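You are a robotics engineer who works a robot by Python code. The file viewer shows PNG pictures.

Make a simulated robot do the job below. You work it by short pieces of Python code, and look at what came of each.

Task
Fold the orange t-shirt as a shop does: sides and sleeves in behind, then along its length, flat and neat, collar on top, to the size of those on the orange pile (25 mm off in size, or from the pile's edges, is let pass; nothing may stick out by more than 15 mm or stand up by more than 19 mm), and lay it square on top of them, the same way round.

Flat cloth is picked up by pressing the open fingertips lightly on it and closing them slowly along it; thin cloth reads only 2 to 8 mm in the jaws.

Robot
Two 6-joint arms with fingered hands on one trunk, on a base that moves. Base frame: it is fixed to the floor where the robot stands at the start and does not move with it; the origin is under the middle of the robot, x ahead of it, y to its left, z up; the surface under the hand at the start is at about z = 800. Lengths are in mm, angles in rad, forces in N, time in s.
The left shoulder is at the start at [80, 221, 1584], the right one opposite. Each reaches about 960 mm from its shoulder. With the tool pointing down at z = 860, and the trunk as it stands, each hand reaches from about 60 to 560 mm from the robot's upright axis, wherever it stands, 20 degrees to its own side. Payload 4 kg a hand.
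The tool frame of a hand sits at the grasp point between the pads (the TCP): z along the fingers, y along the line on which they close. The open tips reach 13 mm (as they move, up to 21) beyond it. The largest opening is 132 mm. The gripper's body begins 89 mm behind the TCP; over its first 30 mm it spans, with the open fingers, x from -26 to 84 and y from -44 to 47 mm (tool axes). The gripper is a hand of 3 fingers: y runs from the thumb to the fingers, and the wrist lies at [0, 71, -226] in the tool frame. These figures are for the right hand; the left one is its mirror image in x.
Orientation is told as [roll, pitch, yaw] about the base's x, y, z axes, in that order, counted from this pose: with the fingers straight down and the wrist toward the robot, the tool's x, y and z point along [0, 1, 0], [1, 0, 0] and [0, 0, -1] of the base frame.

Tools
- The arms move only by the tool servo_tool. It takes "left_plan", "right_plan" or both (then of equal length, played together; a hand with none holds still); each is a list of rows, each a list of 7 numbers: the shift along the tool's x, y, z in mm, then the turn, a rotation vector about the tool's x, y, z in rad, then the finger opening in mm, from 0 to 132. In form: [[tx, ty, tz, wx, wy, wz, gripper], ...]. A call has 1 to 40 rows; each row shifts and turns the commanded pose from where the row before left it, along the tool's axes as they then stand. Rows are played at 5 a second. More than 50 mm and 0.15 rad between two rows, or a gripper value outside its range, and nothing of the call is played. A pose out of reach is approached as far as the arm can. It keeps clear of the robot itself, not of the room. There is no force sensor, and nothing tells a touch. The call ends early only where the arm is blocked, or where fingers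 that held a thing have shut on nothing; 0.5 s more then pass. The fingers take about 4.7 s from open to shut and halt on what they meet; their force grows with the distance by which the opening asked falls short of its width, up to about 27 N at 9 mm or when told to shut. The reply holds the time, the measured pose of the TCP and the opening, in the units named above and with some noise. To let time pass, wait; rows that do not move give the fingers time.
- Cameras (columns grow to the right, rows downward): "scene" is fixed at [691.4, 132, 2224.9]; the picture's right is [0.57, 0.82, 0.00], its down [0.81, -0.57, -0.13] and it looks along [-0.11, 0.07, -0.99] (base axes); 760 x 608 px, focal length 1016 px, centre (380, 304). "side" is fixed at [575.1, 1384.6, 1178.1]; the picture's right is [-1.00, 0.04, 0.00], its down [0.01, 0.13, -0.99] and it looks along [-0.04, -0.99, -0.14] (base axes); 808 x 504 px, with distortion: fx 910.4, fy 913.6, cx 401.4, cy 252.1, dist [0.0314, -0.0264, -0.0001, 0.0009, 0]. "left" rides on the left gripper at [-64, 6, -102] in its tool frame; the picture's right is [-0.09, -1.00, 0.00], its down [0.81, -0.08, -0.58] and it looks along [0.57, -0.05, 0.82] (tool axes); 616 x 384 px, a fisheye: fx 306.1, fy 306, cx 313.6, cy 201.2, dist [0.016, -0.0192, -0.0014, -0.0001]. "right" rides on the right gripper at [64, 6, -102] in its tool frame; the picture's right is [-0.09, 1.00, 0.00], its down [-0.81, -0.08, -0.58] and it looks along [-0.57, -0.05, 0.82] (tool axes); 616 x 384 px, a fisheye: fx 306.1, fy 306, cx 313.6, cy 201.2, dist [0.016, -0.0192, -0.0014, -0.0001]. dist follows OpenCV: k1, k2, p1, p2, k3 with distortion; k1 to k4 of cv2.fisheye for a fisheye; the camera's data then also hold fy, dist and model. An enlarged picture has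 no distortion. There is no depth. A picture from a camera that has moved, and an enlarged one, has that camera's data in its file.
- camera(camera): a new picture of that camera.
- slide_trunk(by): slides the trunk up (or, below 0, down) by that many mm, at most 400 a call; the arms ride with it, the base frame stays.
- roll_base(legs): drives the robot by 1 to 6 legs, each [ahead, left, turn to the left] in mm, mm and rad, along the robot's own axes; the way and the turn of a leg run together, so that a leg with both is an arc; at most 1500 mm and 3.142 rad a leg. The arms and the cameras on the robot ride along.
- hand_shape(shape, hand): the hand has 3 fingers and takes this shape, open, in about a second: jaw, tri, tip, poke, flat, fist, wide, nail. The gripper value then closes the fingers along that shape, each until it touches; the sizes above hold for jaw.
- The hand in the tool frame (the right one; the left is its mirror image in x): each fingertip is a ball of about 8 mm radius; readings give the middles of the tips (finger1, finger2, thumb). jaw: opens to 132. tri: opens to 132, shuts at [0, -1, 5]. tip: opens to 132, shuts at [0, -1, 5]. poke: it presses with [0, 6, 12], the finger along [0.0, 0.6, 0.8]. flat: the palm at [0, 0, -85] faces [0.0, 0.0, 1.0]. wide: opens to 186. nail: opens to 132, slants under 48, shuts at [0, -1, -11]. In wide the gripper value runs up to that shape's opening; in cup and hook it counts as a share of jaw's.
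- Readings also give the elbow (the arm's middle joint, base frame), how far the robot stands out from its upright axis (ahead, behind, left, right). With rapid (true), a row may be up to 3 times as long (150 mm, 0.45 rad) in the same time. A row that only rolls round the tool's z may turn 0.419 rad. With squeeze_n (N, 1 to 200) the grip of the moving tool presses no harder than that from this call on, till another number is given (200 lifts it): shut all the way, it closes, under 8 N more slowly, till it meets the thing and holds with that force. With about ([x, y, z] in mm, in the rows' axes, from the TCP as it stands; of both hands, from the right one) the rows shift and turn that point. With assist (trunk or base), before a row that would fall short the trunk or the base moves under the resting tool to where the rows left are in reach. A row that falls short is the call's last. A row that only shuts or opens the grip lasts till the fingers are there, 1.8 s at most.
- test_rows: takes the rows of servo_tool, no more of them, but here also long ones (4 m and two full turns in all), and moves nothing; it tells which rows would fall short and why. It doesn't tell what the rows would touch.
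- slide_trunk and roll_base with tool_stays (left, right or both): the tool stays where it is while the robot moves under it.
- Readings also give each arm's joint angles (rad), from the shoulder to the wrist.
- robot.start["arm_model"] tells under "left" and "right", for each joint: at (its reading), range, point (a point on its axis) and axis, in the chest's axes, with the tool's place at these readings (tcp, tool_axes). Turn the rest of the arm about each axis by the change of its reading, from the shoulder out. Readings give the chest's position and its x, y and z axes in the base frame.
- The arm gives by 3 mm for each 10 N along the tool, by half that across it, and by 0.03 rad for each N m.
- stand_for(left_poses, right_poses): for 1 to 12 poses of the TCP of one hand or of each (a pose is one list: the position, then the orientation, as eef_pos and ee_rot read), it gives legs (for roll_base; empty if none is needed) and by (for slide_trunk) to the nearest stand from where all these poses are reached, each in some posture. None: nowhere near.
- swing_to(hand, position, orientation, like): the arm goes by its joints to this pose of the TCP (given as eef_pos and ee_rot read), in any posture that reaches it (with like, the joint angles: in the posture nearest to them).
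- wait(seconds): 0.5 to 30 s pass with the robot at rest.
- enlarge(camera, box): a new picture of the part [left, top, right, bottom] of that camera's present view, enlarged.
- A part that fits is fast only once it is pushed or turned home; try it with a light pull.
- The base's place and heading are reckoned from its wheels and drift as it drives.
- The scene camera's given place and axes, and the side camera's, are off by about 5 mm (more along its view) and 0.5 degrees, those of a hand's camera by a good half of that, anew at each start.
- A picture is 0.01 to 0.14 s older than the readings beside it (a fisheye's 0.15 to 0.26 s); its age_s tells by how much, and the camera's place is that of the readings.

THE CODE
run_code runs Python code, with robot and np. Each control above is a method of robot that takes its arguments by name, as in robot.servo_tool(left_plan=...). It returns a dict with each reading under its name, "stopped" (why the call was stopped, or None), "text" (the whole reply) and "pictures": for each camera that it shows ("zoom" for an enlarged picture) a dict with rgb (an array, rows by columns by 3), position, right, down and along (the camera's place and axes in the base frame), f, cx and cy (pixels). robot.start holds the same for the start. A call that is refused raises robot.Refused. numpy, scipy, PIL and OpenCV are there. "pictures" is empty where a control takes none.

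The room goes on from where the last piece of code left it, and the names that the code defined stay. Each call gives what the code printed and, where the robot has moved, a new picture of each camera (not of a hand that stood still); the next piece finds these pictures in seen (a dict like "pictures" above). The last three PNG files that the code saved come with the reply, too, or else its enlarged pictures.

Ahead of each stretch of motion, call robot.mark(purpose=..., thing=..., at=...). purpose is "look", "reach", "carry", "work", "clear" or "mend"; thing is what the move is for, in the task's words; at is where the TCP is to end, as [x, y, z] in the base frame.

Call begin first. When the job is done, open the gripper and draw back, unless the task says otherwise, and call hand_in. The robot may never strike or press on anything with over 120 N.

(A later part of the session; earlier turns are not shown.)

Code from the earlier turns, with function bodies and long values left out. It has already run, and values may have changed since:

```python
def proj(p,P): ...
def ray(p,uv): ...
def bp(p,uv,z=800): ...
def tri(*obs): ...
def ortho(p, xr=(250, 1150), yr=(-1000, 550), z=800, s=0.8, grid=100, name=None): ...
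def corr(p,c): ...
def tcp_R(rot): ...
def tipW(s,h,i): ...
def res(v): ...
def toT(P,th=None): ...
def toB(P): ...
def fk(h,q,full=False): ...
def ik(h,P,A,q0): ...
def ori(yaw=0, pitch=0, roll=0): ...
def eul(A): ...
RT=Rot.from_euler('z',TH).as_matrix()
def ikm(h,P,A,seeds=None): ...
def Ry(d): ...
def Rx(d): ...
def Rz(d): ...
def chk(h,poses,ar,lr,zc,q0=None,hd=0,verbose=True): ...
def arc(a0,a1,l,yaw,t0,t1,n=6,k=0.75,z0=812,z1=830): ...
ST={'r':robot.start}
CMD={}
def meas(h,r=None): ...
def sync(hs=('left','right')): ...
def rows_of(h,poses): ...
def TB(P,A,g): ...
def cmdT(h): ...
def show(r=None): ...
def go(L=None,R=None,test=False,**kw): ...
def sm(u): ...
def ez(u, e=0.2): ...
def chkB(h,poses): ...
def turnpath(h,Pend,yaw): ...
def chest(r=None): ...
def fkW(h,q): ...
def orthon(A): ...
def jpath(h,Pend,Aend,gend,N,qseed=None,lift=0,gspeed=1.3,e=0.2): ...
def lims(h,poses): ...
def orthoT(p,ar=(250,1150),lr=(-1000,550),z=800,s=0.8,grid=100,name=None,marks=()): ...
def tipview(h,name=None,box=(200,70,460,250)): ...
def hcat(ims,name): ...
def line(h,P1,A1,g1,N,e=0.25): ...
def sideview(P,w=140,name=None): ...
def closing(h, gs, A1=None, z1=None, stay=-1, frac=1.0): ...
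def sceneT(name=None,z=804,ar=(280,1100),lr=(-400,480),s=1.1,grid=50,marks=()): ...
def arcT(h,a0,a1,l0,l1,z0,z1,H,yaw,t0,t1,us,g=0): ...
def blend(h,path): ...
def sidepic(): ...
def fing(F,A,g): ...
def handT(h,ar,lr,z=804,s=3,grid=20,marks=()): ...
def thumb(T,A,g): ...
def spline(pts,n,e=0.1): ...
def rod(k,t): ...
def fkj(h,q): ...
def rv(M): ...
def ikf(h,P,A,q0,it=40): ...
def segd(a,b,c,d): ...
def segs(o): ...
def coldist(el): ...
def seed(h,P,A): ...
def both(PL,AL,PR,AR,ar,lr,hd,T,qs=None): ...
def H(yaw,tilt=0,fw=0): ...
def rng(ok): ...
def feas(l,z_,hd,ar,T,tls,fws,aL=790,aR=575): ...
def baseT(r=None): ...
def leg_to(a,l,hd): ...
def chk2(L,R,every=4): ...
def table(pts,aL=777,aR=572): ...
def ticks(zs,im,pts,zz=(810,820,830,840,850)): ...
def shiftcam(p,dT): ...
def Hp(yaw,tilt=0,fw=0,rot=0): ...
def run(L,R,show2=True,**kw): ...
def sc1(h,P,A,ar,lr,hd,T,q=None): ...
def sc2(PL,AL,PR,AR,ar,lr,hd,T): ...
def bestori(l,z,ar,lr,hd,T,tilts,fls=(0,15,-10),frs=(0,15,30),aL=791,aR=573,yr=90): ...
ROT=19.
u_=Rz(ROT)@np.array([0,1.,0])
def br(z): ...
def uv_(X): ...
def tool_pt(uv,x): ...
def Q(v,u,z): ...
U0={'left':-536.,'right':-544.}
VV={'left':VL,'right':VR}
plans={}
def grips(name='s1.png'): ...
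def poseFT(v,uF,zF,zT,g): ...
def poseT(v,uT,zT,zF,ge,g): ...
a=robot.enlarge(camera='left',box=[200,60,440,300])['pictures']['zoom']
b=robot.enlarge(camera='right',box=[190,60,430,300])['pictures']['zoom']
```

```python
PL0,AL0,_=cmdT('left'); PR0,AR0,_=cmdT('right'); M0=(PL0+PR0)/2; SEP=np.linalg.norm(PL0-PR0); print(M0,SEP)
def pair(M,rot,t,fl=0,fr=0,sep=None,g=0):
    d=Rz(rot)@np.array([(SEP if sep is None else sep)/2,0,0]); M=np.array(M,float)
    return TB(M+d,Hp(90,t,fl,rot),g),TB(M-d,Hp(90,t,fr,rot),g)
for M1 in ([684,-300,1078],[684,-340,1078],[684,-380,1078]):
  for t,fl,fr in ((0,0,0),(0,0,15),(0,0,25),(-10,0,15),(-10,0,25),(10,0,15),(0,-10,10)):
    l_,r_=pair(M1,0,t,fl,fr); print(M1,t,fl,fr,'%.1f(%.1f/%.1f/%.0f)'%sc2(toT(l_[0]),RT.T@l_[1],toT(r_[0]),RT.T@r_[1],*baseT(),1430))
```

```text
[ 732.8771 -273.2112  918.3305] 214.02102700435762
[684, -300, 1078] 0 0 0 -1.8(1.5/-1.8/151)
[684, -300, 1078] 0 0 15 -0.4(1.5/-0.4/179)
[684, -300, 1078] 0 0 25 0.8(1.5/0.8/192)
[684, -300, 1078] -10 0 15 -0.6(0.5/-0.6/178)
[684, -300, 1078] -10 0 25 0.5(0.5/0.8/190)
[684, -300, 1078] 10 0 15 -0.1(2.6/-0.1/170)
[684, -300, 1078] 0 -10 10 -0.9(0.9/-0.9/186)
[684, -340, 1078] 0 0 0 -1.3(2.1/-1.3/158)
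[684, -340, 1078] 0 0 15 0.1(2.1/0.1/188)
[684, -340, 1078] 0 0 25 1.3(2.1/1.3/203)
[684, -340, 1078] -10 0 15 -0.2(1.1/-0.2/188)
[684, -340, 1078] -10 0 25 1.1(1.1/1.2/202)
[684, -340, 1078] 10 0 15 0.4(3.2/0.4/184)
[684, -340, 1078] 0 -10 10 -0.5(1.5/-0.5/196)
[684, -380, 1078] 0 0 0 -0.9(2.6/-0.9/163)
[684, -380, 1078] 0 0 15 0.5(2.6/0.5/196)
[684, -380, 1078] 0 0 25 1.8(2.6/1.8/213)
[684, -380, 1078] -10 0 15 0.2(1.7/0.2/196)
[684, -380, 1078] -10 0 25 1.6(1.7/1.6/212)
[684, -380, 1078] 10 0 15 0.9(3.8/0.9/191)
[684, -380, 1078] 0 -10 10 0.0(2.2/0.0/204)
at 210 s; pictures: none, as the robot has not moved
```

```python
def scp(M,t,lr,T,fl=0,fr=0,rot=0,ar=203,hd=-45.1):
    l_,r_=pair(M,rot,t,fl,fr); return sc2(toT(l_[0]),RT.T@l_[1],toT(r_[0]),RT.T@r_[1],ar,lr,hd,T)
for l in (-450,-500,-550,-600):
    print(l,['t%d/%d: %.1f'%(t,fr,scp([684,l,1232],t,-92,1585,0,fr)[0]) for t,fr in ((0,0),(10,0),(20,0),(10,8))])
for lr in (-220,-260,-300):
  for T in (1585,1550):
    print(lr,T)
    for l,z,ts in ((-920,1232,(10,20)),(-920,1190,(10,20)),(-830,1100,(15,30)),(-740,1010,(25,40)),(-650,920,(35,50)),(-575,880,(40,50,60))):
        print('   ',l,z,['t%d/%d: %.1f(%.1f/%.1f/%.0f)'%(t,fr,*scp([684,l,z],t,lr,T,0,fr)) for t in ts for fr in (0,10)])
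```

```text
-450 ['t0/0: 0.0', 't10/0: 0.6', 't20/0: 0.3', 't10/8: 1.3']
-500 ['t0/0: 0.6', 't10/0: 0.7', 't20/0: 0.5', 't10/8: 1.7']
-550 ['t0/0: 1.0', 't10/0: 0.8', 't20/0: 0.7', 't10/8: 1.8']
-600 ['t0/0: 1.1', 't10/0: 1.0', 't20/0: 0.8', 't10/8: 1.9']
-220 1585
    -920 1232 ['t10/0: -9.0(-9.0/6.1/0)', 't10/10: -9.0(-9.0/6.6/0)', 't20/0: -9.0(-9.0/6.9/0)', 't20/10: -9.0(-9.0/7.5/0)']
    -920 1190 ['t10/0: -9.0(-9.0/6.8/0)', 't10/10: -9.0(-9.0/7.4/0)', 't20/0: -9.0(-9.0/7.6/0)', 't20/10: -9.0(-9.0/8.3/0)']
    -830 1100 ['t15/0: -9.0(-9.0/7.2/0)', 't15/10: -9.0(-9.0/8.1/0)', 't30/0: -9.0(-9.0/8.0/0)', 't30/10: -9.0(-9.0/8.6/0)']
    -740 1010 ['t25/0: 1.1(1.6/7.4/177)', 't25/10: 1.6(1.6/8.1/203)', 't40/0: -0.1(-0.1/6.9/182)', 't40/10: -0.1(-0.1/7.2/201)']
    -650 920 ['t35/0: -9.0(-9.0/3.6/0)', 't35/10: -9.0(-9.0/5.4/0)', 't50/0: -9.0(-9.0/-9.0/0)', 't50/10: -9.0(-9.0/-9.0/0)']
    -575 880 ['t40/0: -9.0(-9.0/-9.0/0)', 't40/10: -9.0(-9.0/-9.0/0)', 't50/0: -9.0(-9.0/-9.0/0)', 't50/10: -9.0(-9.0/-9.0/0)', 't60/0: -9.0(-9.0/-9.0/0)', 't60/10: -9.0(-9.0/-9.0/0)']
-220 1550
    -920 1232 ['t10/0: -9.0(-9.0/5.5/0)', 't10/10: -9.0(-9.0/5.9/0)', 't20/0: -9.0(-9.0/6.4/0)', 't20/10: -9.0(-9.0/6.9/0)']
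    -920 1190 ['t10/0: -9.0(-9.0/6.2/0)', 't10/10: -9.0(-9.0/6.7/0)', 't20/0: -9.0(-9.0/7.1/0)', 't20/10: -9.0(-9.0/7.6/0)']
    -830 1100 ['t15/0: -9.0(-9.0/6.6/0)', 't15/10: -9.0(-9.0/7.4/0)', 't30/0: 1.2(1.8/7.6/179)', 't30/10: 1.8(1.8/8.2/202)']
    -740 1010 ['t25/0: 0.8(4.6/6.9/170)', 't25/10: 1.8(4.6/7.7/195)', 't40/0: 0.7(4.5/6.7/168)', 't40/10: 1.5(4.5/7.1/186)']
    -650 920 ['t35/0: 0.6(3.9/5.8/165)', 't35/10: 1.5(3.9/6.2/186)', 't50/0: -9.0(-9.0/0.9/0)', 't50/10: -9.0(-9.0/3.1/0)']
    -575 880 ['t40/0: -9.0(3.3/-9.0/0)', 't40/10: 1.3(3.3/2.9/183)', 't50/0: -9.0(-9.0/-9.0/0)', 't50/10: -9.0(-9.0/-9.0/0)', 't60/0: -9.0(-9.0/-9.0/0)', 't60/10: -9.0(-9.0/-9.0/0)']
-260 1585
    -920 1232 ['t10/0: -9.0(-9.0/5.3/0)', 't10/10: -9.0(-9.0/5.9/0)', 't20/0: -9.0(-9.0/6.2/0)', 't20/10: -9.0(-9.0/6.8/0)']
    -920 1190 ['t10/0: -9.0(-9.0/6.1/0)', 't10/10: -9.0(-9.0/6.7/0)', 't20/0: -9.0(-9.0/6.9/0)', 't20/10: -9.0(-9.0/7.6/0)']
    -830 1100 ['t15/0: 0.5(0.5/6.6/181)', 't15/10: 0.5(0.5/7.4/211)', 't30/0: 0.9(4.1/7.2/173)', 't30/10: 1.9(4.1/7.9/196)']
    -740 1010 ['t25/0: 0.6(5.3/6.6/166)', 't25/10: 1.6(5.3/7.3/190)', 't40/0: 0.6(4.6/6.1/165)', 't40/10: 1.3(4.6/6.4/183)']
    -650 920 ['t35/0: 0.7(3.0/3.7/167)', 't35/10: 1.6(3.0/5.4/189)', 't50/0: -9.0(-9.0/-9.0/0)', 't50/10: -9.0(-9.0/-9.0/0)']
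    -575 880 ['t40/0: -9.0(-9.0/-9.0/0)', 't40/10: -9.0(-9.0/-9.0/0)', 't50/0: -9.0(-9.0/-9.0/0)', 't50/10: -9.0(-9.0/-9.0/0)', 't60/0: -9.0(-9.0/-9.0/0)', 't60/10: -9.0(-9.0/-9.0/0)']
-260 1550
    -920 1232 ['t10/0: -9.0(-9.0/4.7/0)', 't10/10: -9.0(-9.0/5.2/0)', 't20/0: -9.0(-9.0/5.7/0)', 't20/10: -9.0(-9.0/6.2/0)']
    -920 1190 ['t10/0: -9.0(-9.0/5.4/0)', 't10/10: -9.0(-9.0/6.0/0)', 't20/0: -9.0(-9.0/6.4/0)', 't20/10: -9.0(-9.0/7.0/0)']
    -830 1100 ['t15/0: 1.1(3.5/5.9/177)', 't15/10: 2.2(3.5/6.8/206)', 't30/0: 0.8(5.8/6.8/171)', 't30/10: 1.8(5.8/7.5/194)']
    -740 1010 ['t25/0: 0.5(7.0/6.1/162)', 't25/10: 1.4(7.0/6.9/185)', 't40/0: 0.3(6.7/5.9/159)', 't40/10: 1.0(6.7/6.2/175)']
    -650 920 ['t35/0: 0.2(5.9/5.0/154)', 't35/10: 0.9(5.9/5.3/172)', 't50/0: 0.4(2.7/0.4/167)', 't50/10: 1.2(2.7/2.9/181)']
    -575 880 ['t40/0: -9.0(5.0/-9.0/0)', 't40/10: 0.7(5.0/2.1/168)', 't50/0: -9.0(1.1/-9.0/0)', 't50/10: -9.0(1.1/-9.0/0)', 't60/0: -9.0(-9.0/-9.0/0)', 't60/10: -9.0(-9.0/-9.0/0)']
-300 1585
    -920 1232 ['t10/0: -9.0(-9.0/4.6/0)', 't10/10: -9.0(-9.0/5.3/0)', 't20/0: 1.2(3.4/5.6/179)', 't20/10: 2.3(3.4/6.2/207)']
    -920 1190 ['t10/0: -9.0(-9.0/5.4/0)', 't10/10: -9.0(-9.0/6.1/0)', 't20/0: 1.1(1.1/6.2/181)', 't20/10: 1.1(1.1/6.9/209)']
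    -830 1100 ['t15/0: 0.9(5.4/5.9/172)', 't15/10: 2.0(5.4/6.8/201)', 't30/0: 0.6(6.8/6.5/166)', 't30/10: 1.5(6.8/7.1/189)']
    -740 1010 ['t25/0: 0.3(7.3/5.8/157)', 't25/10: 1.2(7.3/6.5/179)', 't40/0: 0.2(6.6/5.3/155)', 't40/10: 0.8(6.6/5.5/170)']
    -650 920 ['t35/0: 0.2(5.0/3.5/155)', 't35/10: 0.9(5.0/4.9/173)', 't50/0: -9.0(-9.0/-9.0/0)', 't50/10: -9.0(-9.0/-9.0/0)']
    -575 880 ['t40/0: -9.0(2.7/-9.0/0)', 't40/10: -9.0(2.7/-9.0/0)', 't50/0: -9.0(-9.0/-9.0/0)', 't50/10: -9.0(-9.0/-9.0/0)', 't60/0: -9.0(-9.0/-9.0/0)', 't60/10: -9.0(-9.0/-9.0/0)']
-300 1550
    -920 1232 ['t10/0: -9.0(-9.0/4.0/0)', 't10/10: -9.0(-9.0/4.6/0)', 't20/0: 1.2(4.4/5.0/180)', 't20/10: 2.3(4.4/5.6/206)']
    -920 1190 ['t10/0: -9.0(-9.0/4.7/0)', 't10/10: -9.0(-9.0/5.4/0)', 't20/0: 1.2(3.1/5.7/180)', 't20/10: 2.3(3.1/6.3/207)']
    -830 1100 ['t15/0: 0.8(6.6/5.3/171)', 't15/10: 2.0(6.6/6.1/200)', 't30/0: 0.6(8.0/6.1/165)', 't30/10: 1.5(8.0/6.7/187)']
    -740 1010 ['t25/0: 0.2(8.7/5.4/154)', 't25/10: 1.0(8.7/6.1/175)', 't40/0: -0.0(8.3/5.1/149)', 't40/10: 0.5(8.3/5.4/164)']
    -650 920 ['t35/0: -0.3(7.3/4.3/141)', 't35/10: 0.3(7.3/4.5/159)', 't50/0: -9.0(4.7/-9.0/0)', 't50/10: 0.7(4.7/2.3/166)']
    -575 880 ['t40/0: -9.0(6.0/-9.0/0)', 't40/10: -0.4(6.0/-0.4/155)', 't50/0: -9.0(3.3/-9.0/0)', 't50/10: -9.0(3.3/-9.0/0)', 't60/0: -9.0(-9.0/-9.0/0)', 't60/10: -9.0(-9.0/-9.0/0)']
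at 210 s; pictures: none, as the robot has not moved
```

```python
path=((-915,1225,(20,30)),(-915,1185,(20,30)),(-830,1100,(25,35)),(-740,1010,(30,40)),(-650,920,(40,45)),(-575,880,(45,50)))
res=[]
for hd in (-45,-35,-28):
 for ar in (203,235):
  for lr in (-240,-280,-320,-360):
   for T in (1440,1480,1520):
    sc=[max(scp([684,l,z],t,lr,T,fl,fr,ar=ar,hd=hd)[0] for t in ts for fl,fr in ((0,8),(-6,6))) for l,z,ts in path]
    res.append((min(sc),hd,ar,lr,T,np.round(sc,1)))
for x in sorted(res,key=lambda x:-x[0])[:14]: print(x)
```

```text
(np.float64(0.6807956724710675), -45, 235, -240, 1520, array([2.2, 2.2, 2.3, 1.6, 0.9, 0.7]))
(np.float64(0.32675736029065094), -28, 235, -320, 1520, array([1.9, 1.9, 1.9, 1.1, 0.5, 0.3]))
(np.float64(0.21075968812761176), -35, 203, -320, 1520, array([2. , 2. , 1.6, 0.8, 0.2, 0.2]))
(np.float64(0.19627741447306904), -35, 235, -320, 1520, array([2.5, 2.2, 1.9, 1. , 0.2, 0.2]))
(np.float64(0.18734454344811638), -45, 235, -280, 1520, array([2.6, 2.6, 2.1, 1.2, 0.4, 0.2]))
(np.float64(0.07829833123336925), -45, 203, -280, 1520, array([2.1, 2.1, 1.8, 1. , 0.3, 0.1]))
(np.float64(0.07432799630109002), -28, 203, -360, 1520, array([1.8, 1.8, 1.4, 0.5, 0.1, 0.3]))
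(np.float64(-0.053023908138686696), -45, 235, -240, 1480, array([ 2.5,  2.2,  2.3,  1.6,  0.5, -0.1]))
(np.float64(-0.1181923288363057), -35, 235, -280, 1520, array([ 2.1, -0.1,  2.1,  1.4,  0.8,  0.7]))
(np.float64(-0.14668597065227118), -35, 235, -280, 1480, array([ 2.3,  2.1,  2.1,  1.3,  0.4, -0.1]))
(np.float64(-0.15762822868256648), -28, 235, -360, 1520, array([ 2.3,  2.3,  1.6,  0.7, -0. , -0.2]))
(np.float64(-0.2803589348251694), -35, 235, -360, 1520, array([ 2.4,  2.3,  1.6,  0.6, -0.3, -0.2]))
(np.float64(-0.3078693432525256), -35, 203, -360, 1520, array([ 2.1,  2.1,  1.3,  0.4, -0.3, -0.3]))
(np.float64(-0.3561196148263332), -28, 235, -320, 1480, array([ 2.2,  1.9,  1.9,  1. ,  0.1, -0.4]))
at 210 s; pictures: none, as the robot has not moved
```

```python
robot.mark(purpose='carry',thing='orange t-shirt',at=[float(x) for x in toB(np.array([791,-490,1236.]))])
r=robot.slide_trunk(by=155); ST['r']=r; sync()
for h in CMD: CMD[h]=(*CMD[h][:2],0)
show()
PL0,AL0,_=cmdT('left'); PR0,AR0,_=cmdT('right'); M0=(PL0+PR0)/2
N=22; pts=spline([M0,[712,-330,1150],[694,-400,1208],[684,-490,1236]],N,e=0.25); L=[];R=[]
for i,M in enumerate(pts):
    u=float(ez((i+1)/N,0.25)); l_,r_=pair(M,ROT*(1-u),-28+38*u,0,6*min(1,2*u)); L.append(l_); R.append(r_)
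if min(r['left_gripper_width'],r['right_gripper_width'])>6: r=run(L,R)
zs,im4=sideview((684,-490,1030),w=420,name='s2.png')
a=robot.enlarge(camera='left',box=[200,60,440,300])['pictures']['zoom']; b=robot.enlarge(camera='right',box=[190,60,430,300])['pictures']['zoom']
hcat([br(a),br(b)],'s1.png')
```

```text
t 212.3 stopped None base [183.9, -126.2, -0.963] chest [182.5, -130.2, 1584.8]
left T [ 833.7 -236.5 1072.6] cmd [ 833.7 -236.5 1072.6] rpy [  0.  -28.3 109.1] dA 0.000 g 10.7 tips [[-12.5, 10.7, 4.5], [11.9, 11.3, 4.3], [-0.1, -10.0, 1.4]] q [0.216, 0.387, 0.0, 1.454, 0.126, -1.676, 2.503]
right T [ 632.3 -309.4 1072.2] cmd [ 632.3 -309.4 1072.2] rpy [  0.1 -28.4 109. ] dA 0.000 g 11.1 tips [[11.7, 10.7, 4.5], [-12.0, 11.2, 3.7], [0.5, -11.2, 2.4]] q [-0.712, 0.478, 0.0, 1.311, -0.188, -1.702, -2.016]
7 sc 1.2 dd 181 cd 264 [ 818. -301. 1144.] [ 0.14  0.4   0.    1.65  0.27 -1.72  2.53] [ 609. -349. 1144.] [-0.7   0.38  0.    1.69 -0.39 -1.85 -2.02]
15 sc 1.1 dd 189 cd 267 [ 796. -428. 1222.] [ 0.03  0.51  0.    1.68  0.48 -1.59  2.55] [ 582. -442. 1222.] [-0.66  0.37  0.    1.9  -0.75 -1.9  -2.12]
21 sc 1.4 dd 185 cd 274 [ 791. -490. 1236.] [-0.01  0.57  0.    1.58  0.57 -1.46  2.52] [ 577. -490. 1236.] [-0.62  0.38  0.    1.89 -0.88 -1.84 -2.14]
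worst 0.8 [(np.float64(19.3), np.float64(0.045), 'zmin', np.float64(1074.0)), (np.float64(16.4), np.float64(0.048), 'zmin', np.float64(1074.0))]
t 217.6 stopped None base [184.0, -126.2, -0.963] chest [181.8, -130.7, 1584.8]
left T [ 789.9 -489.  1237.7] cmd [ 791. -490. 1236.] rpy [-0.2 10.5 90. ] dA 0.009 g 10.7 tips [[-12.0, 10.0, 4.0], [11.9, 11.3, 4.3], [-0.1, -10.0, 1.4]] q [-0.002, 0.555, 0.0, 1.618, 0.572, -1.473, 2.519]
right T [ 576.4 -489.1 1237.8] cmd [ 577. -490. 1236.] rpy [-6.5 10.3 88.8] dA 0.009 g 10.4 tips [[11.9, 8.9, 4.2], [-12.0, 11.2, 3.7], [0.5, -11.2, 2.4]] q [-0.639, 0.382, 0.0, 1.906, -0.895, -1.847, -2.129]
at 218 s; pictures: scene, right, left, side, s2.png, s1.png
```

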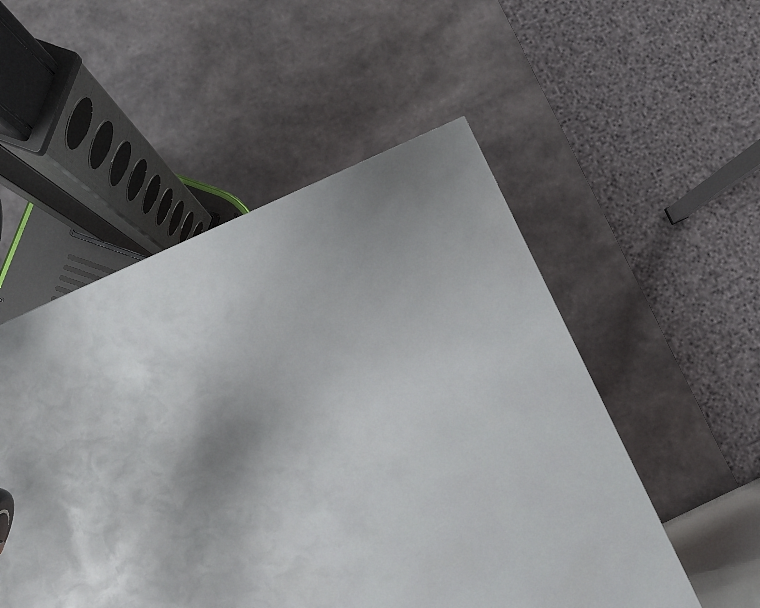

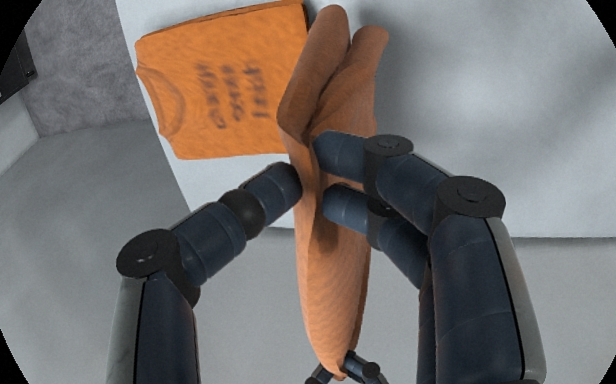

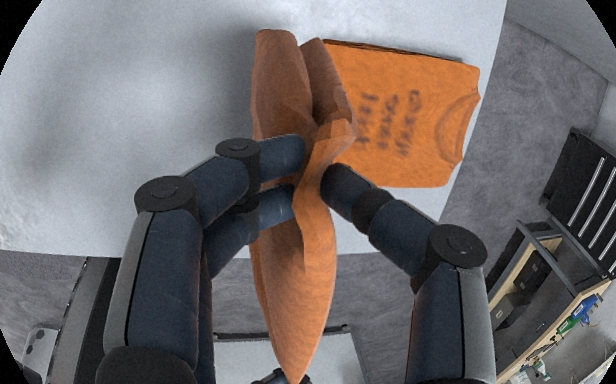

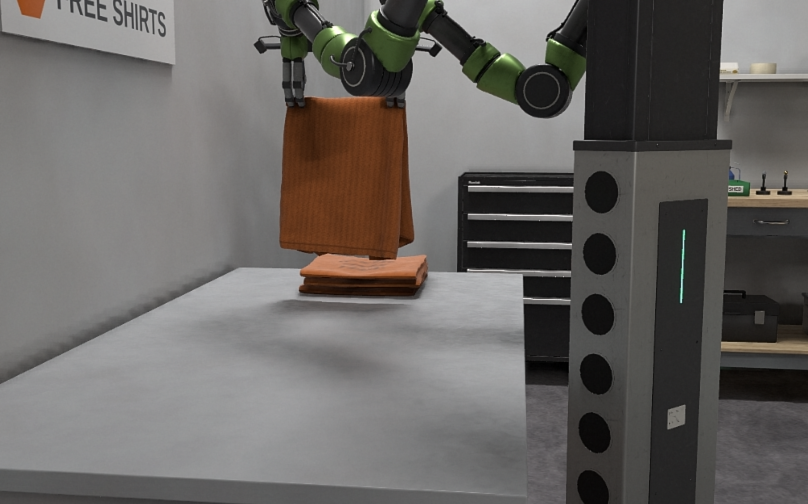

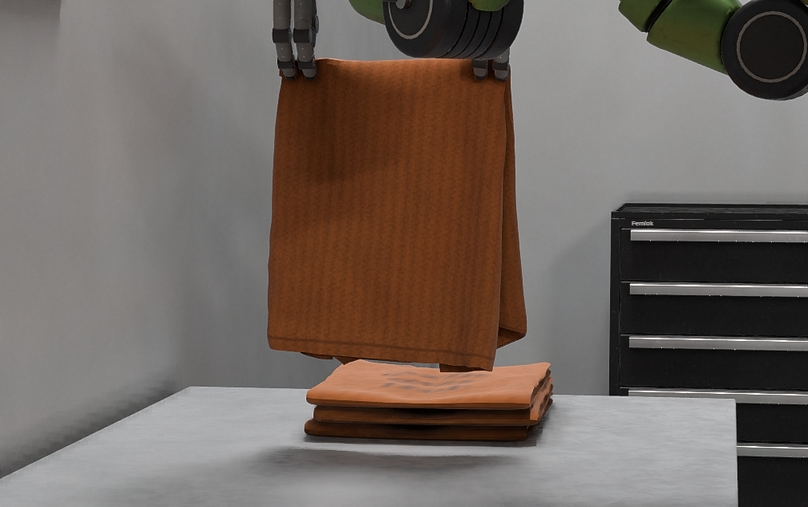

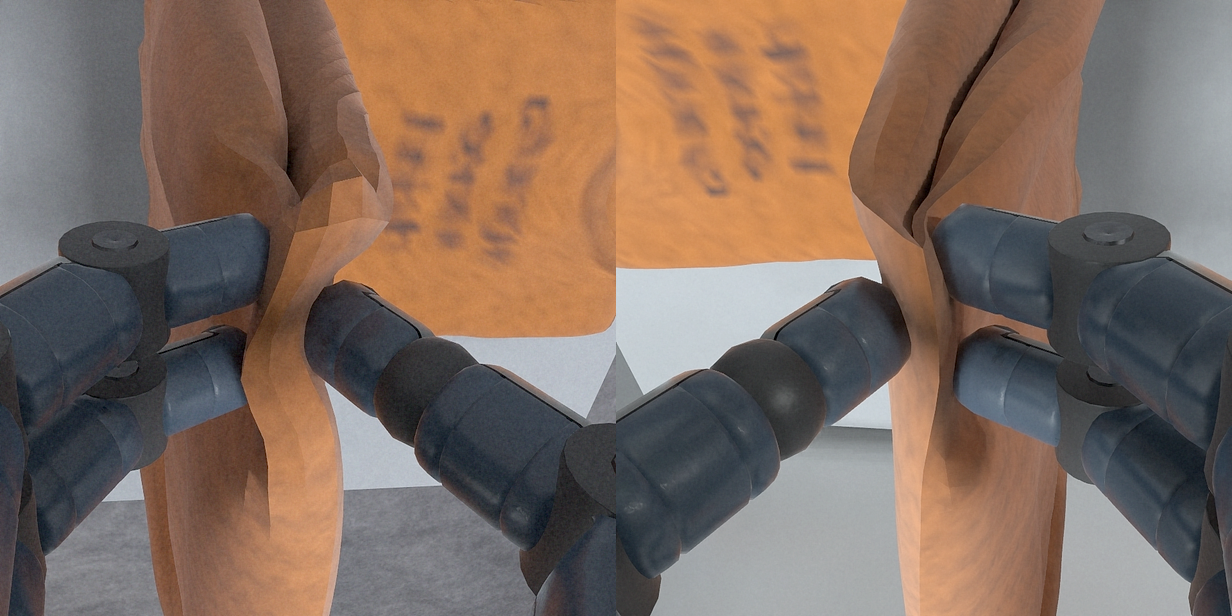

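```python
zs,im4=sideview((684,-490,910),w=180,name='s1.png')
zl=robot.enlarge(camera='left',box=[230,0,390,160])['pictures']['zoom']; zr=robot.enlarge(camera='right',box=[260,0,420,160])['pictures']['zoom']
hcat([br(zl),br(zr)],'s2.png')
iL=handT('left',(500,860),(-980,-520),z=852,s=1.7); iR=handT('right',(500,860),(-980,-520),z=852,s=1.7); hcat([iL,iR],'s3.png')
```

```text
at 218 s; pictures: s1.png, s2.png, s3.png
```

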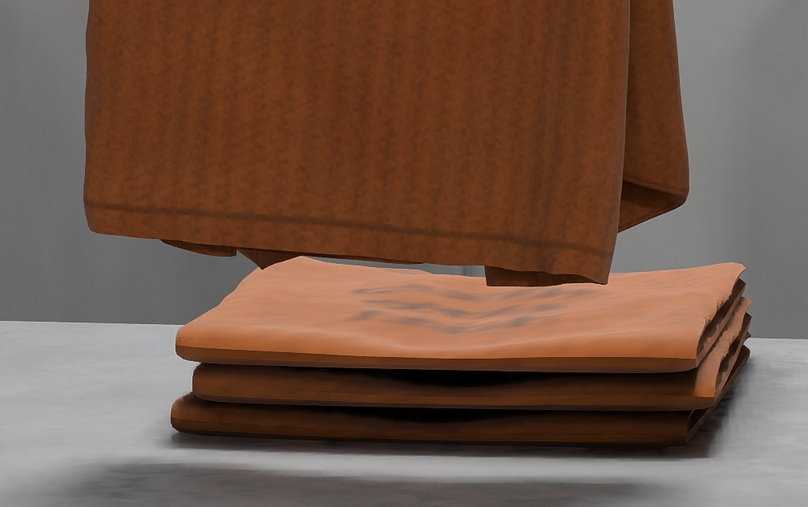

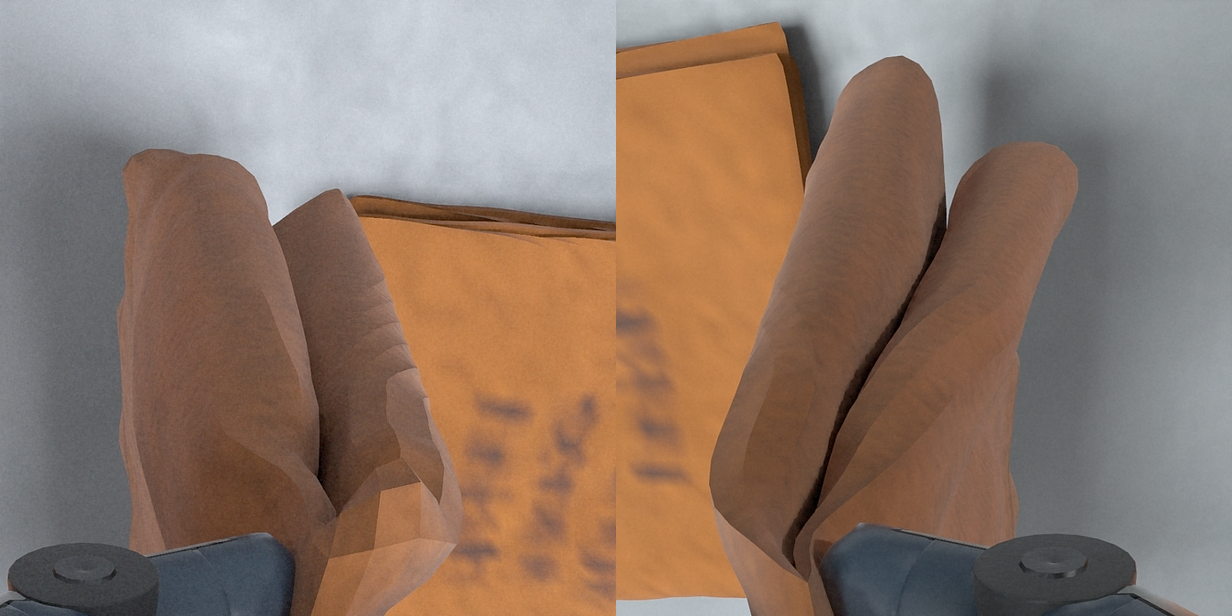

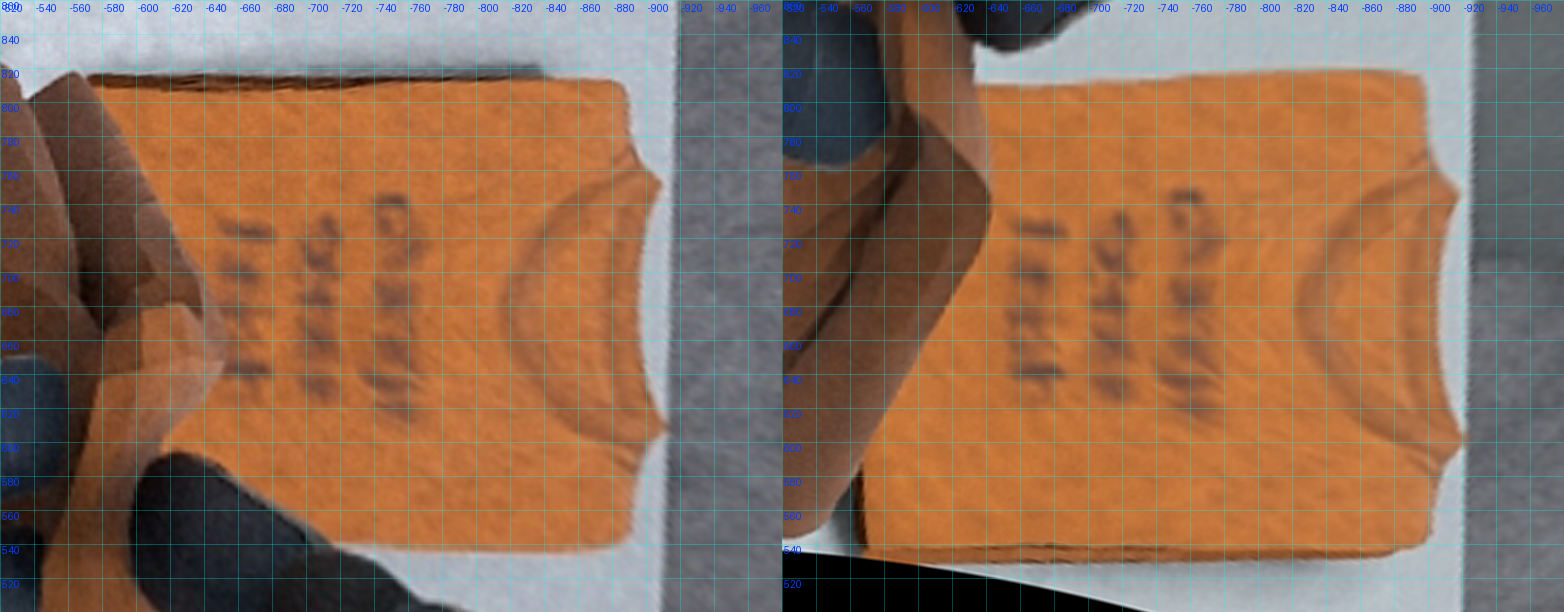

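```python
for nm,o in (('hem far',[(zl,(150,150)),(zs,(88,230))]),('hem near',[(zr,(424,145)),(zs,(607,282))]),('sh near',[(zr,(281,57)),(zs,(688,200))]),('pile near fold top',[(zr,(163,55)),(zs,(697,360))])):
    X,e=tri(*o); print(nm,toT(X).round(1),np.round(e,1))
for z_ in (900,915,930): print('sh far',z_,toT(bp(zl,(335,190),z_)).round(),'hem far',toT(bp(zl,(150,150),z_)).round(),toT(bp(zl,(240,162),z_)).round(),'hem near',toT(bp(zr,(424,145),z_)).round(),'sh near',toT(bp(zr,(281,57),z_)).round())
def onl(c,uv,l):
    d=RT.T@ray(c,uv); p=toT(c['position']); return (p+d*(l-p[1])/d[1]).round(1)
for nm,uv,l in (('hem far',(88,230),-470),('hem near',(607,282),-470),('hem mid',(400,258),-470),('far tip',(268,270),-515),('sh near',(688,200),-515),('edge',(628,0),-470),('edge',(673,0),-510),('edge',(88,0),-470)): print(nm,onl(zs,uv,l))
zs3,im=sideview((684,-490,1200),w=180,name='s1.png')
for h in('left','right'):
    for i in range(2): print(h,toT(tipW(ST['r'],h,i)).round(1),proj(zs3,tipW(ST['r'],h,i)).round())
```

```text
hem far [ 834.2 -477.2  920.7] [4.7 4.7]
hem near [ 576.2 -459.9  901.6] [3.5 3.5]
sh near [ 541.5 -509.8  936.1] [4.9 4.9]
pile near fold top [ 543.6 -571.   847.3] [4.8 4.8]
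sh far 900 [ 821. -554.  900.] hem far [ 828. -479.  900.] [ 827. -515.  900.] hem near [ 573. -460.  900.] sh near [ 540. -514.  900.]
sh far 915 [ 822. -551.  915.] hem far [ 829. -479.  915.] [ 828. -513.  915.] hem near [ 570. -460.  915.] sh near [ 539. -513.  915.]
sh far 930 [ 823. -548.  930.] hem far [ 830. -478.  930.] [ 829. -511.  930.] hem near [ 568. -461.  930.] sh near [ 537. -511.  930.]
hem far [ 837.2 -470.   921.2]
hem near [ 581.1 -470.   900.7]
hem mid [ 682.3 -470.   910.4]
far tip [ 757.4 -515.   896.9]
sh near [ 547.1 -515.   935.8]
edge [ 571.3 -470.  1036.8]
edge [ 554.3 -510.  1034.2]
edge [ 835.5 -470.  1033.7]
left [ 801.9 -479.8 1232. ] [158. 185.]
left [ 778.  -478.6 1231.4] [206. 186.]
right [ 565.2 -481.1 1230.8] [647. 187.]
right [ 589.  -478.7 1233.5] [597. 182.]
at 218 s; pictures: s1.png
```

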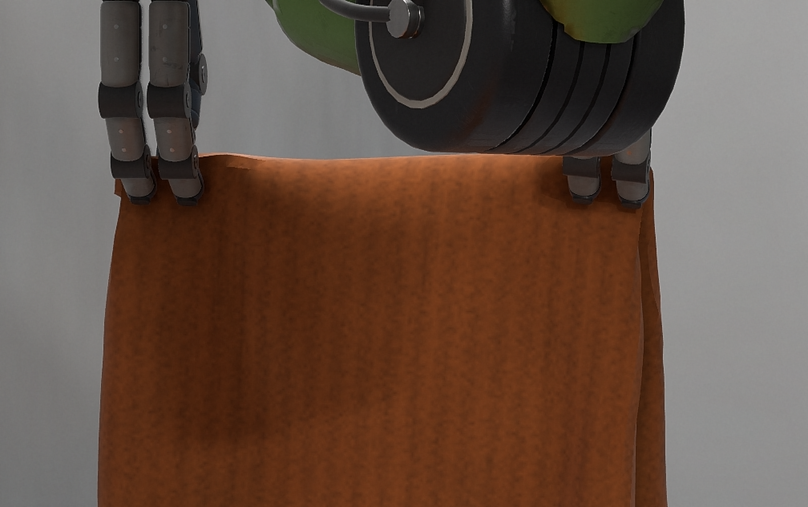

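```python
def scq(PL,tl,fl,PR,tr,fr,ar,lr,hd,T,rot=0):
    return sc2(np.array(PL,float),Hp(90,tl,fl,rot),np.array(PR,float),Hp(90,tr,fr,rot),ar,lr,hd,T)
way=[((777,-921,1197),(20,30),(563,-921,1197),(20,30)),((777,-860,1165),(25,),(563,-860,1165),(25,)),((781,-740,1040),(35,),(567,-745,1040),(25,)),((783,-650,945),(45,),(569,-660,948),(25,)),((784,-572,880),(50,),(570,-585,890),(20,))]
res=[]
for hd in (-45,-38):
 for ar in (205,220):
  for lr in (-230,-250,-270,-290,-310):
   for T in (1490,1520,1545):
    sc=[max(scq(a,tl,0,b,tr,fr,ar,lr,hd,T)[0] for tl in tls for tr in trs for fr in (6,12)) for a,tls,b,trs in way]
    res.append((round(float(min(sc)),2),hd,ar,lr,T,np.round(sc,1)))
for x in sorted(res,key=lambda x:-x[0])[:14]: print(x)
```

```text
(2.12, -45, 220, -250, 1490, array([3.4, 2.5, 2.5, 2.3, 2.1]))
(2.12, -45, 220, -250, 1520, array([3.2, 2.5, 2.5, 2.2, 2.1]))
(2.1, -45, 220, -250, 1545, array([2.1, 2.5, 2.4, 2.2, 2.3]))
(2.07, -38, 220, -270, 1490, array([2.4, 2.4, 2.5, 2.2, 2.1]))
(1.98, -45, 205, -250, 1490, array([3. , 2.4, 2.4, 2.2, 2. ]))
(1.96, -45, 220, -270, 1545, array([3.4, 2.4, 2.3, 2. , 2. ]))
(1.95, -38, 220, -290, 1545, array([3.1, 2.3, 2.2, 1.9, 2. ]))
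(1.88, -45, 205, -270, 1545, array([3.3, 2.3, 2.2, 1.9, 1.9]))
(1.8, -45, 220, -270, 1520, array([3.4, 2.4, 2.4, 2. , 1.8]))
(1.79, -45, 205, -250, 1520, array([1.8, 2.4, 2.4, 2.1, 2. ]))
(1.79, -45, 220, -270, 1490, array([3.4, 2.5, 2.4, 2.1, 1.8]))
(1.79, -38, 220, -290, 1520, array([3.3, 2.3, 2.3, 1.9, 1.8]))
(1.75, -38, 220, -290, 1490, array([3.4, 2.4, 2.3, 2. , 1.8]))
(1.71, -38, 205, -290, 1520, array([2.9, 2.2, 2.2, 1.8, 1.7]))
at 218 s; pictures: none, as the robot has not moved
```

```python
robot.mark(purpose='carry',thing='orange t-shirt',at=[float(x) for x in toB(np.array([777,-915,1215.]))])
r=robot.roll_base(legs=[leg_to(207,-262,-45.1)]); ST['r']=r; sync()
for h in CMD: CMD[h]=(*CMD[h][:2],0)
show(); print(baseT())
pL=robot.camera(camera='left')['pictures']['left']; pR=robot.camera(camera='right')['pictures']['right']
iL=orthoT(pL,(500,860),(-980,-520),z=855,s=1.7,grid=20); iR=orthoT(pR,(500,860),(-980,-520),z=855,s=1.7,grid=20); hcat([iL,iR],'s3.png')
zs,im4=sideview((684,-660,1030),w=380,name='s2.png')
```

```text
t 220.4 stopped None base [148.2, -305.3, -0.969] chest [151.8, -306.9, 1584.8]
left T [ 790.4 -669.5 1238.6] cmd [ 790.4 -669.5 1238.6] rpy [-0.1 10.2 89.9] dA 0.000 g 10.7 tips [[-12.0, 10.0, 4.0], [11.9, 11.3, 4.3], [-0.1, -10.0, 1.4]] q [-0.002, 0.56, 0.0, 1.614, 0.569, -1.48, 2.52]
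right T [ 575.9 -668.3 1238.3] cmd [ 575.9 -668.3 1238.3] rpy [-6.3 10.4 88.7] dA 0.000 g 10.4 tips [[11.9, 8.9, 4.2], [-12.0, 11.2, 3.7], [0.5, -11.2, 2.4]] q [-0.641, 0.382, 0.0, 1.906, -0.899, -1.85, -2.135]
(np.float64(199.44283274809516), np.float64(-274.579472039363), np.float64(-45.41961034817677))
at 222 s; pictures: scene, right, left, side, s3.png, s2.png
```

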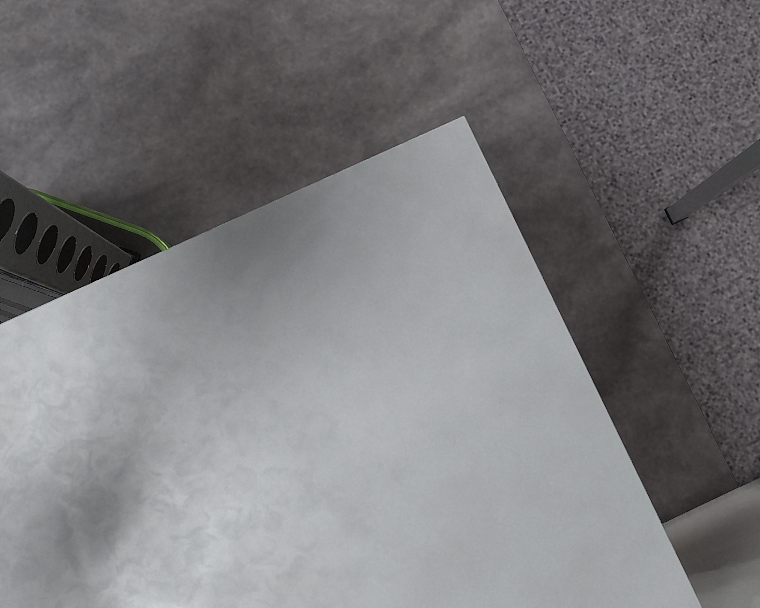

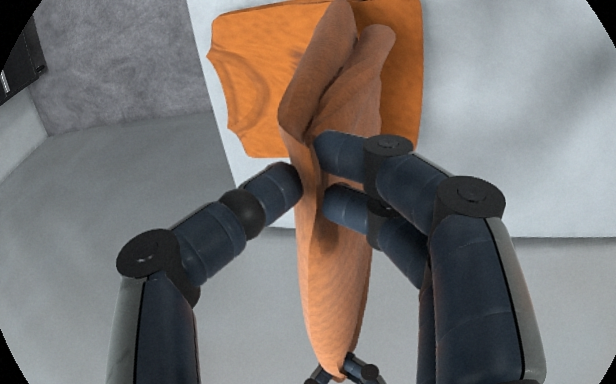

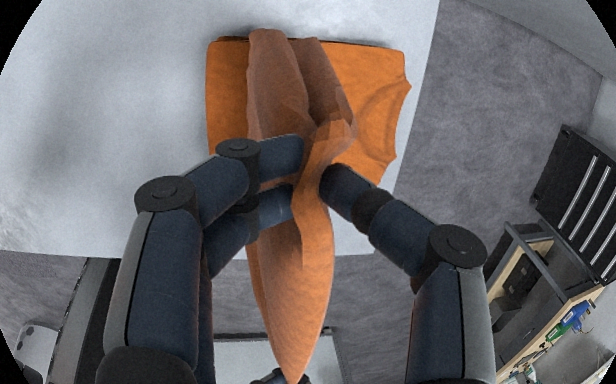

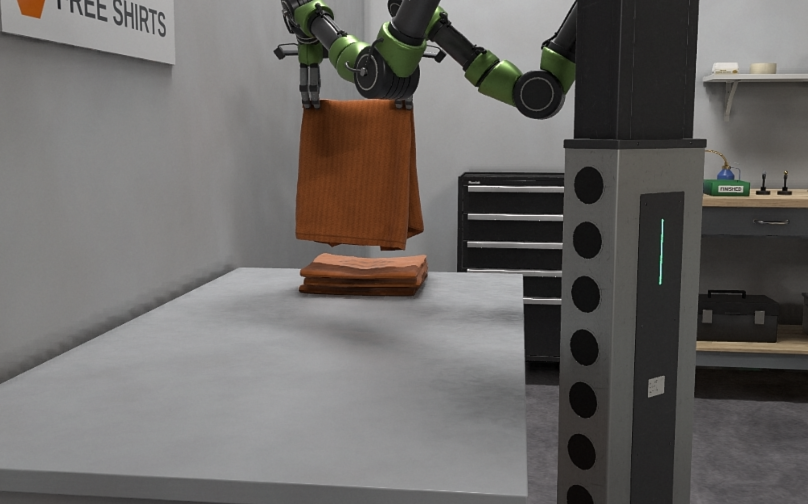

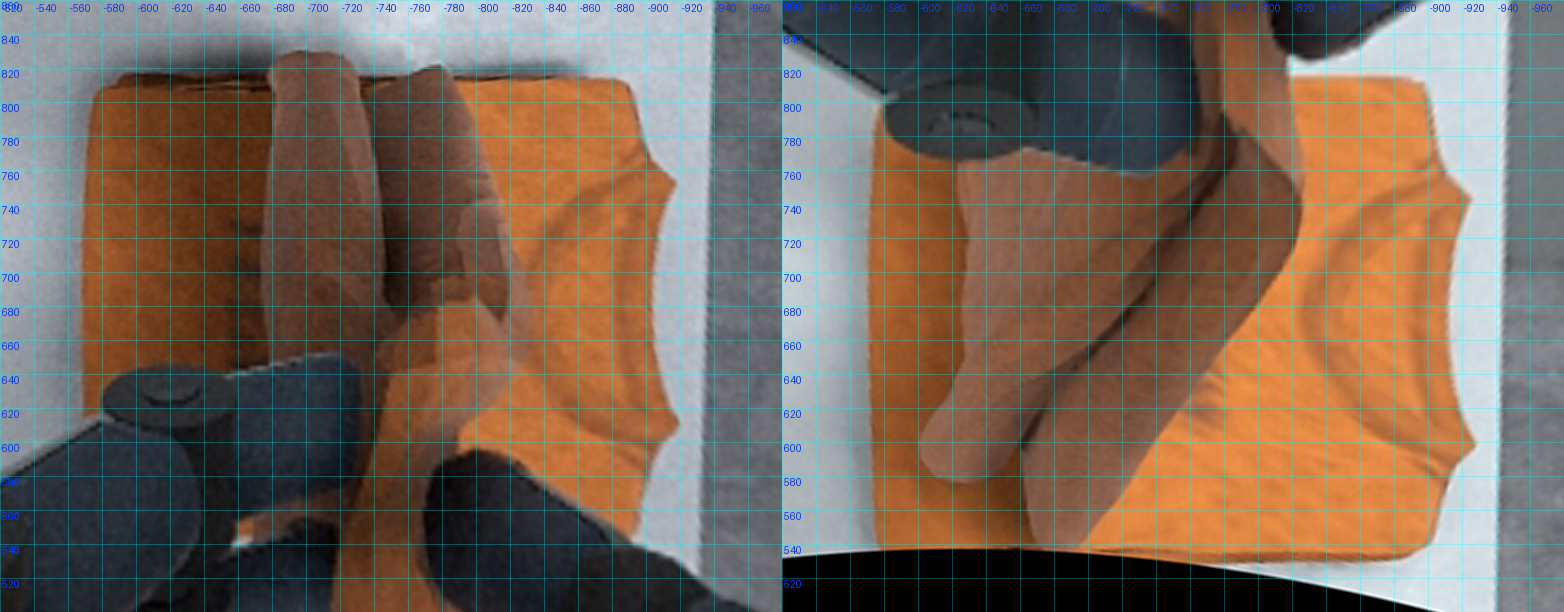

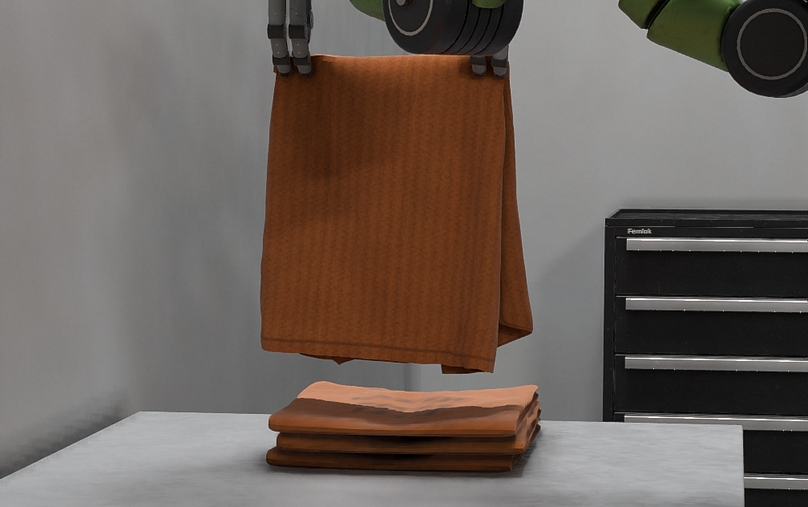

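```python
zs,im4=sideview((684,-670,925),w=170,name='s1.png')
zl=robot.enlarge(camera='left',box=[210,0,370,160])['pictures']['zoom']; zr=robot.enlarge(camera='right',box=[280,0,440,160])['pictures']['zoom']
hcat([br(zl),br(zr)],'s2.png')
```

```text
at 223 s; pictures: s1.png, s2.png
```

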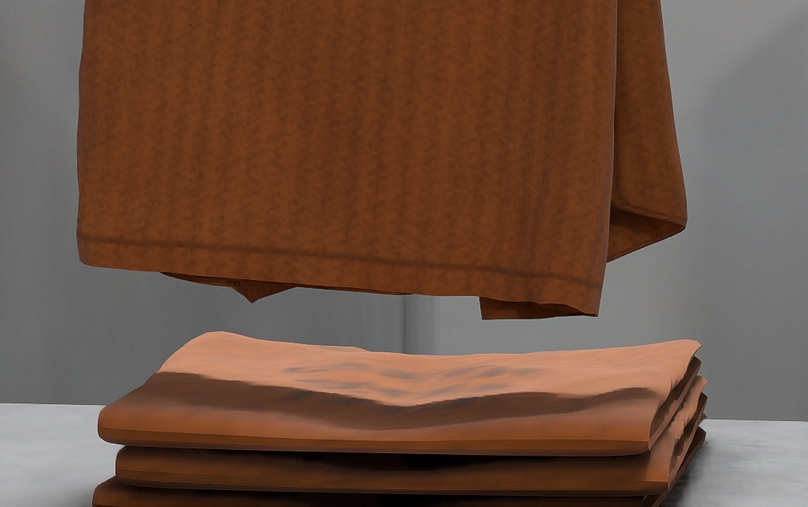

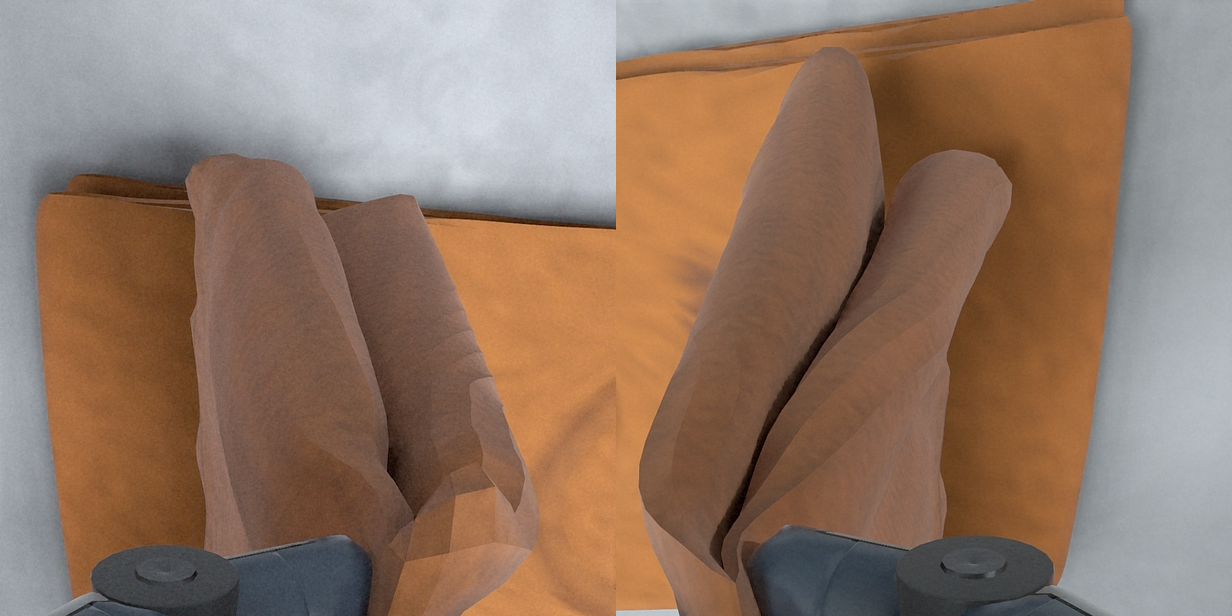

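```python
for nm,o in (('hem far',[(zl,(205,158)),(zs,(79,262))]),('hem near',[(zr,(350,151)),(zs,(598,316))]),('sh near',[(zr,(217,48)),(zs,(687,225))]),('pile near fold top',[(zr,(513,18)),(zs,(648,445))]),('pile far fold top',[(zl,(45,197)),(zs,(98,425))])):
    X,e=tri(*o); print(nm,toT(X).round(1),np.round(e,1))
print('sh far',toT(bp(zl,(414,196),917)).round(),'hem far',toT(bp(zl,(190,175),921)).round(),toT(bp(zl,(300,172),921)).round(),'hem near',toT(bp(zr,(392,180),902)).round(),toT(bp(zr,(305,160),902)).round(),'sh near',toT(bp(zr,(217,48),936)).round())
for nm,uv,l in (('pile far sh',(215,332),-890),('pile near sh',(697,341),-890),('pile mid collar',(450,355),-905),('pile fold mid',(400,442),-575),('pile fold far',(102,410),-585),('pile fold near',(648,440),-580),('far tip',(252,302),-740)): print(nm,onl(zs,uv,l))
```

```text
hem far [ 837.7 -646.4  921.2] [7.5 7.5]
hem near [ 575.8 -637.6  898.5] [5.9 5.9]
sh near [ 535.7 -684.7  939.7] [6.9 6.9]
pile near fold top [ 543.7 -574.   845.3] [5.8 5.8]
pile far fold top [ 812.7 -577.3  849.6] [7.1 7.1]
sh far [ 824. -731.  917.] hem far [ 824. -642.  921.] [ 829. -684.  921.] hem near [ 581. -621.  902.] [ 571. -656.  902.] sh near [ 529. -686.  936.]
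pile far sh [ 828.3 -890.   853.1]
pile near sh [ 557.5 -890.   853.4]
pile mid collar [ 697.7 -905.   840.7]
pile fold mid [ 670.2 -575.   844.3]
pile fold far [ 819.7 -585.   855.1]
pile fold near [ 550.2 -580.   847.2]
far tip [ 776.4 -740.   889.8]
at 223 s; pictures: none, as the robot has not moved
```

```python
PL0,_,_=cmdT('left'); PR0,_,_=cmdT('right'); M0=(PL0+PR0)/2; M1=np.array([673,-922,1258.]); N=15; L=[];R=[]
for i in range(1,N+1):
    u=float(ez(i/N,0.4)); l_,r_=pair(M0+(M1-M0)*u,0,10+12*u,0,6); L.append(l_); R.append(r_)
robot.mark(purpose='carry',thing='orange t-shirt',at=[float(x) for x in toB(np.array([780,-922,1200.]))])
r=run(L,R)
if r and not r['stopped']:
    r=robot.slide_trunk(by=-58); ST['r']=r; sync()
    for h in CMD: CMD[h]=(*CMD[h][:2],0)
    show()
def ends(name='s1.png',bl=(230,0,470,200),brr=(150,0,390,200)):
    zl=robot.enlarge(camera='left',box=list(bl))['pictures']['zoom']; zr=robot.enlarge(camera='right',box=list(brr))['pictures']['zoom']
    hcat([br(zl),br(zr)],name); return zl,zr
zl,zr=ends()
zs,im4=sideview((684,-880,900),w=170,name='s2.png')
```

```text
7 sc 1.7 dd 192 cd 314 [ 785. -809. 1249.] [-0.14  0.79  0.    1.17  0.58 -1.15  2.49] [ 571. -809. 1249.] [-0.39  0.45  0.    1.77 -0.85 -1.61 -2.23]
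14 sc 1.9 dd 198 cd 354 [ 780. -922. 1258.] [-0.22  1.15  0.    0.45  0.76 -0.75  2.25] [ 566. -922. 1258.] [-0.23  0.54  0.    1.61 -0.82 -1.4  -2.26]
worst 1.41 [(np.float64(28.2), np.float64(0.023), 'zmin', np.float64(1239.0)), (np.float64(28.2), np.float64(0.023), 'zmin', np.float64(1239.0))]
t 227.5 stopped None base [148.3, -305.1, -0.969] chest [151.8, -309.5, 1584.8]
left T [ 780.9 -925.1 1256. ] cmd [ 780. -922. 1258.] rpy [ 0.  21.6 89.8] dA 0.008 g 10.4 tips [[-12.0, 10.0, 4.0], [11.9, 11.3, 4.3], [-0.1, -10.0, 1.4]] q [-0.229, 1.127, 0.0, 0.51, 0.724, -0.77, 2.29]
right T [ 566.8 -922.4 1257.1] cmd [ 566. -922. 1258.] rpy [-6.6 21.9 87.7] dA 0.003 g 10.4 tips [[11.9, 8.9, 4.2], [-12.0, 11.2, 3.7], [0.5, -11.2, 2.4]] q [-0.229, 0.532, 0.0, 1.634, -0.815, -1.4, -2.269]
t 229.0 stopped None base [148.3, -305.1, -0.969] chest [151.5, -309.1, 1526.7]
left T [ 780.9 -924.6 1199. ] cmd [ 780.9 -924.6 1199. ] rpy [ 0.  21.6 89.8] dA 0.000 g 10.4 tips [[-12.0, 10.0, 4.0], [11.9, 11.3, 4.3], [-0.1, -10.0, 1.4]] q [-0.227, 1.127, 0.0, 0.513, 0.723, -0.771, 2.293]
right T [ 567.1 -921.6 1199.9] cmd [ 567.1 -921.6 1199.9] rpy [-6.6 21.9 87.7] dA 0.000 g 10.4 tips [[11.9, 8.9, 4.2], [-12.0, 11.2, 3.7], [0.5, -11.2, 2.4]] q [-0.229, 0.534, 0.0, 1.634, -0.817, -1.401, -2.271]
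at 230 s; pictures: scene, right, left, side, s1.png, s2.png
```

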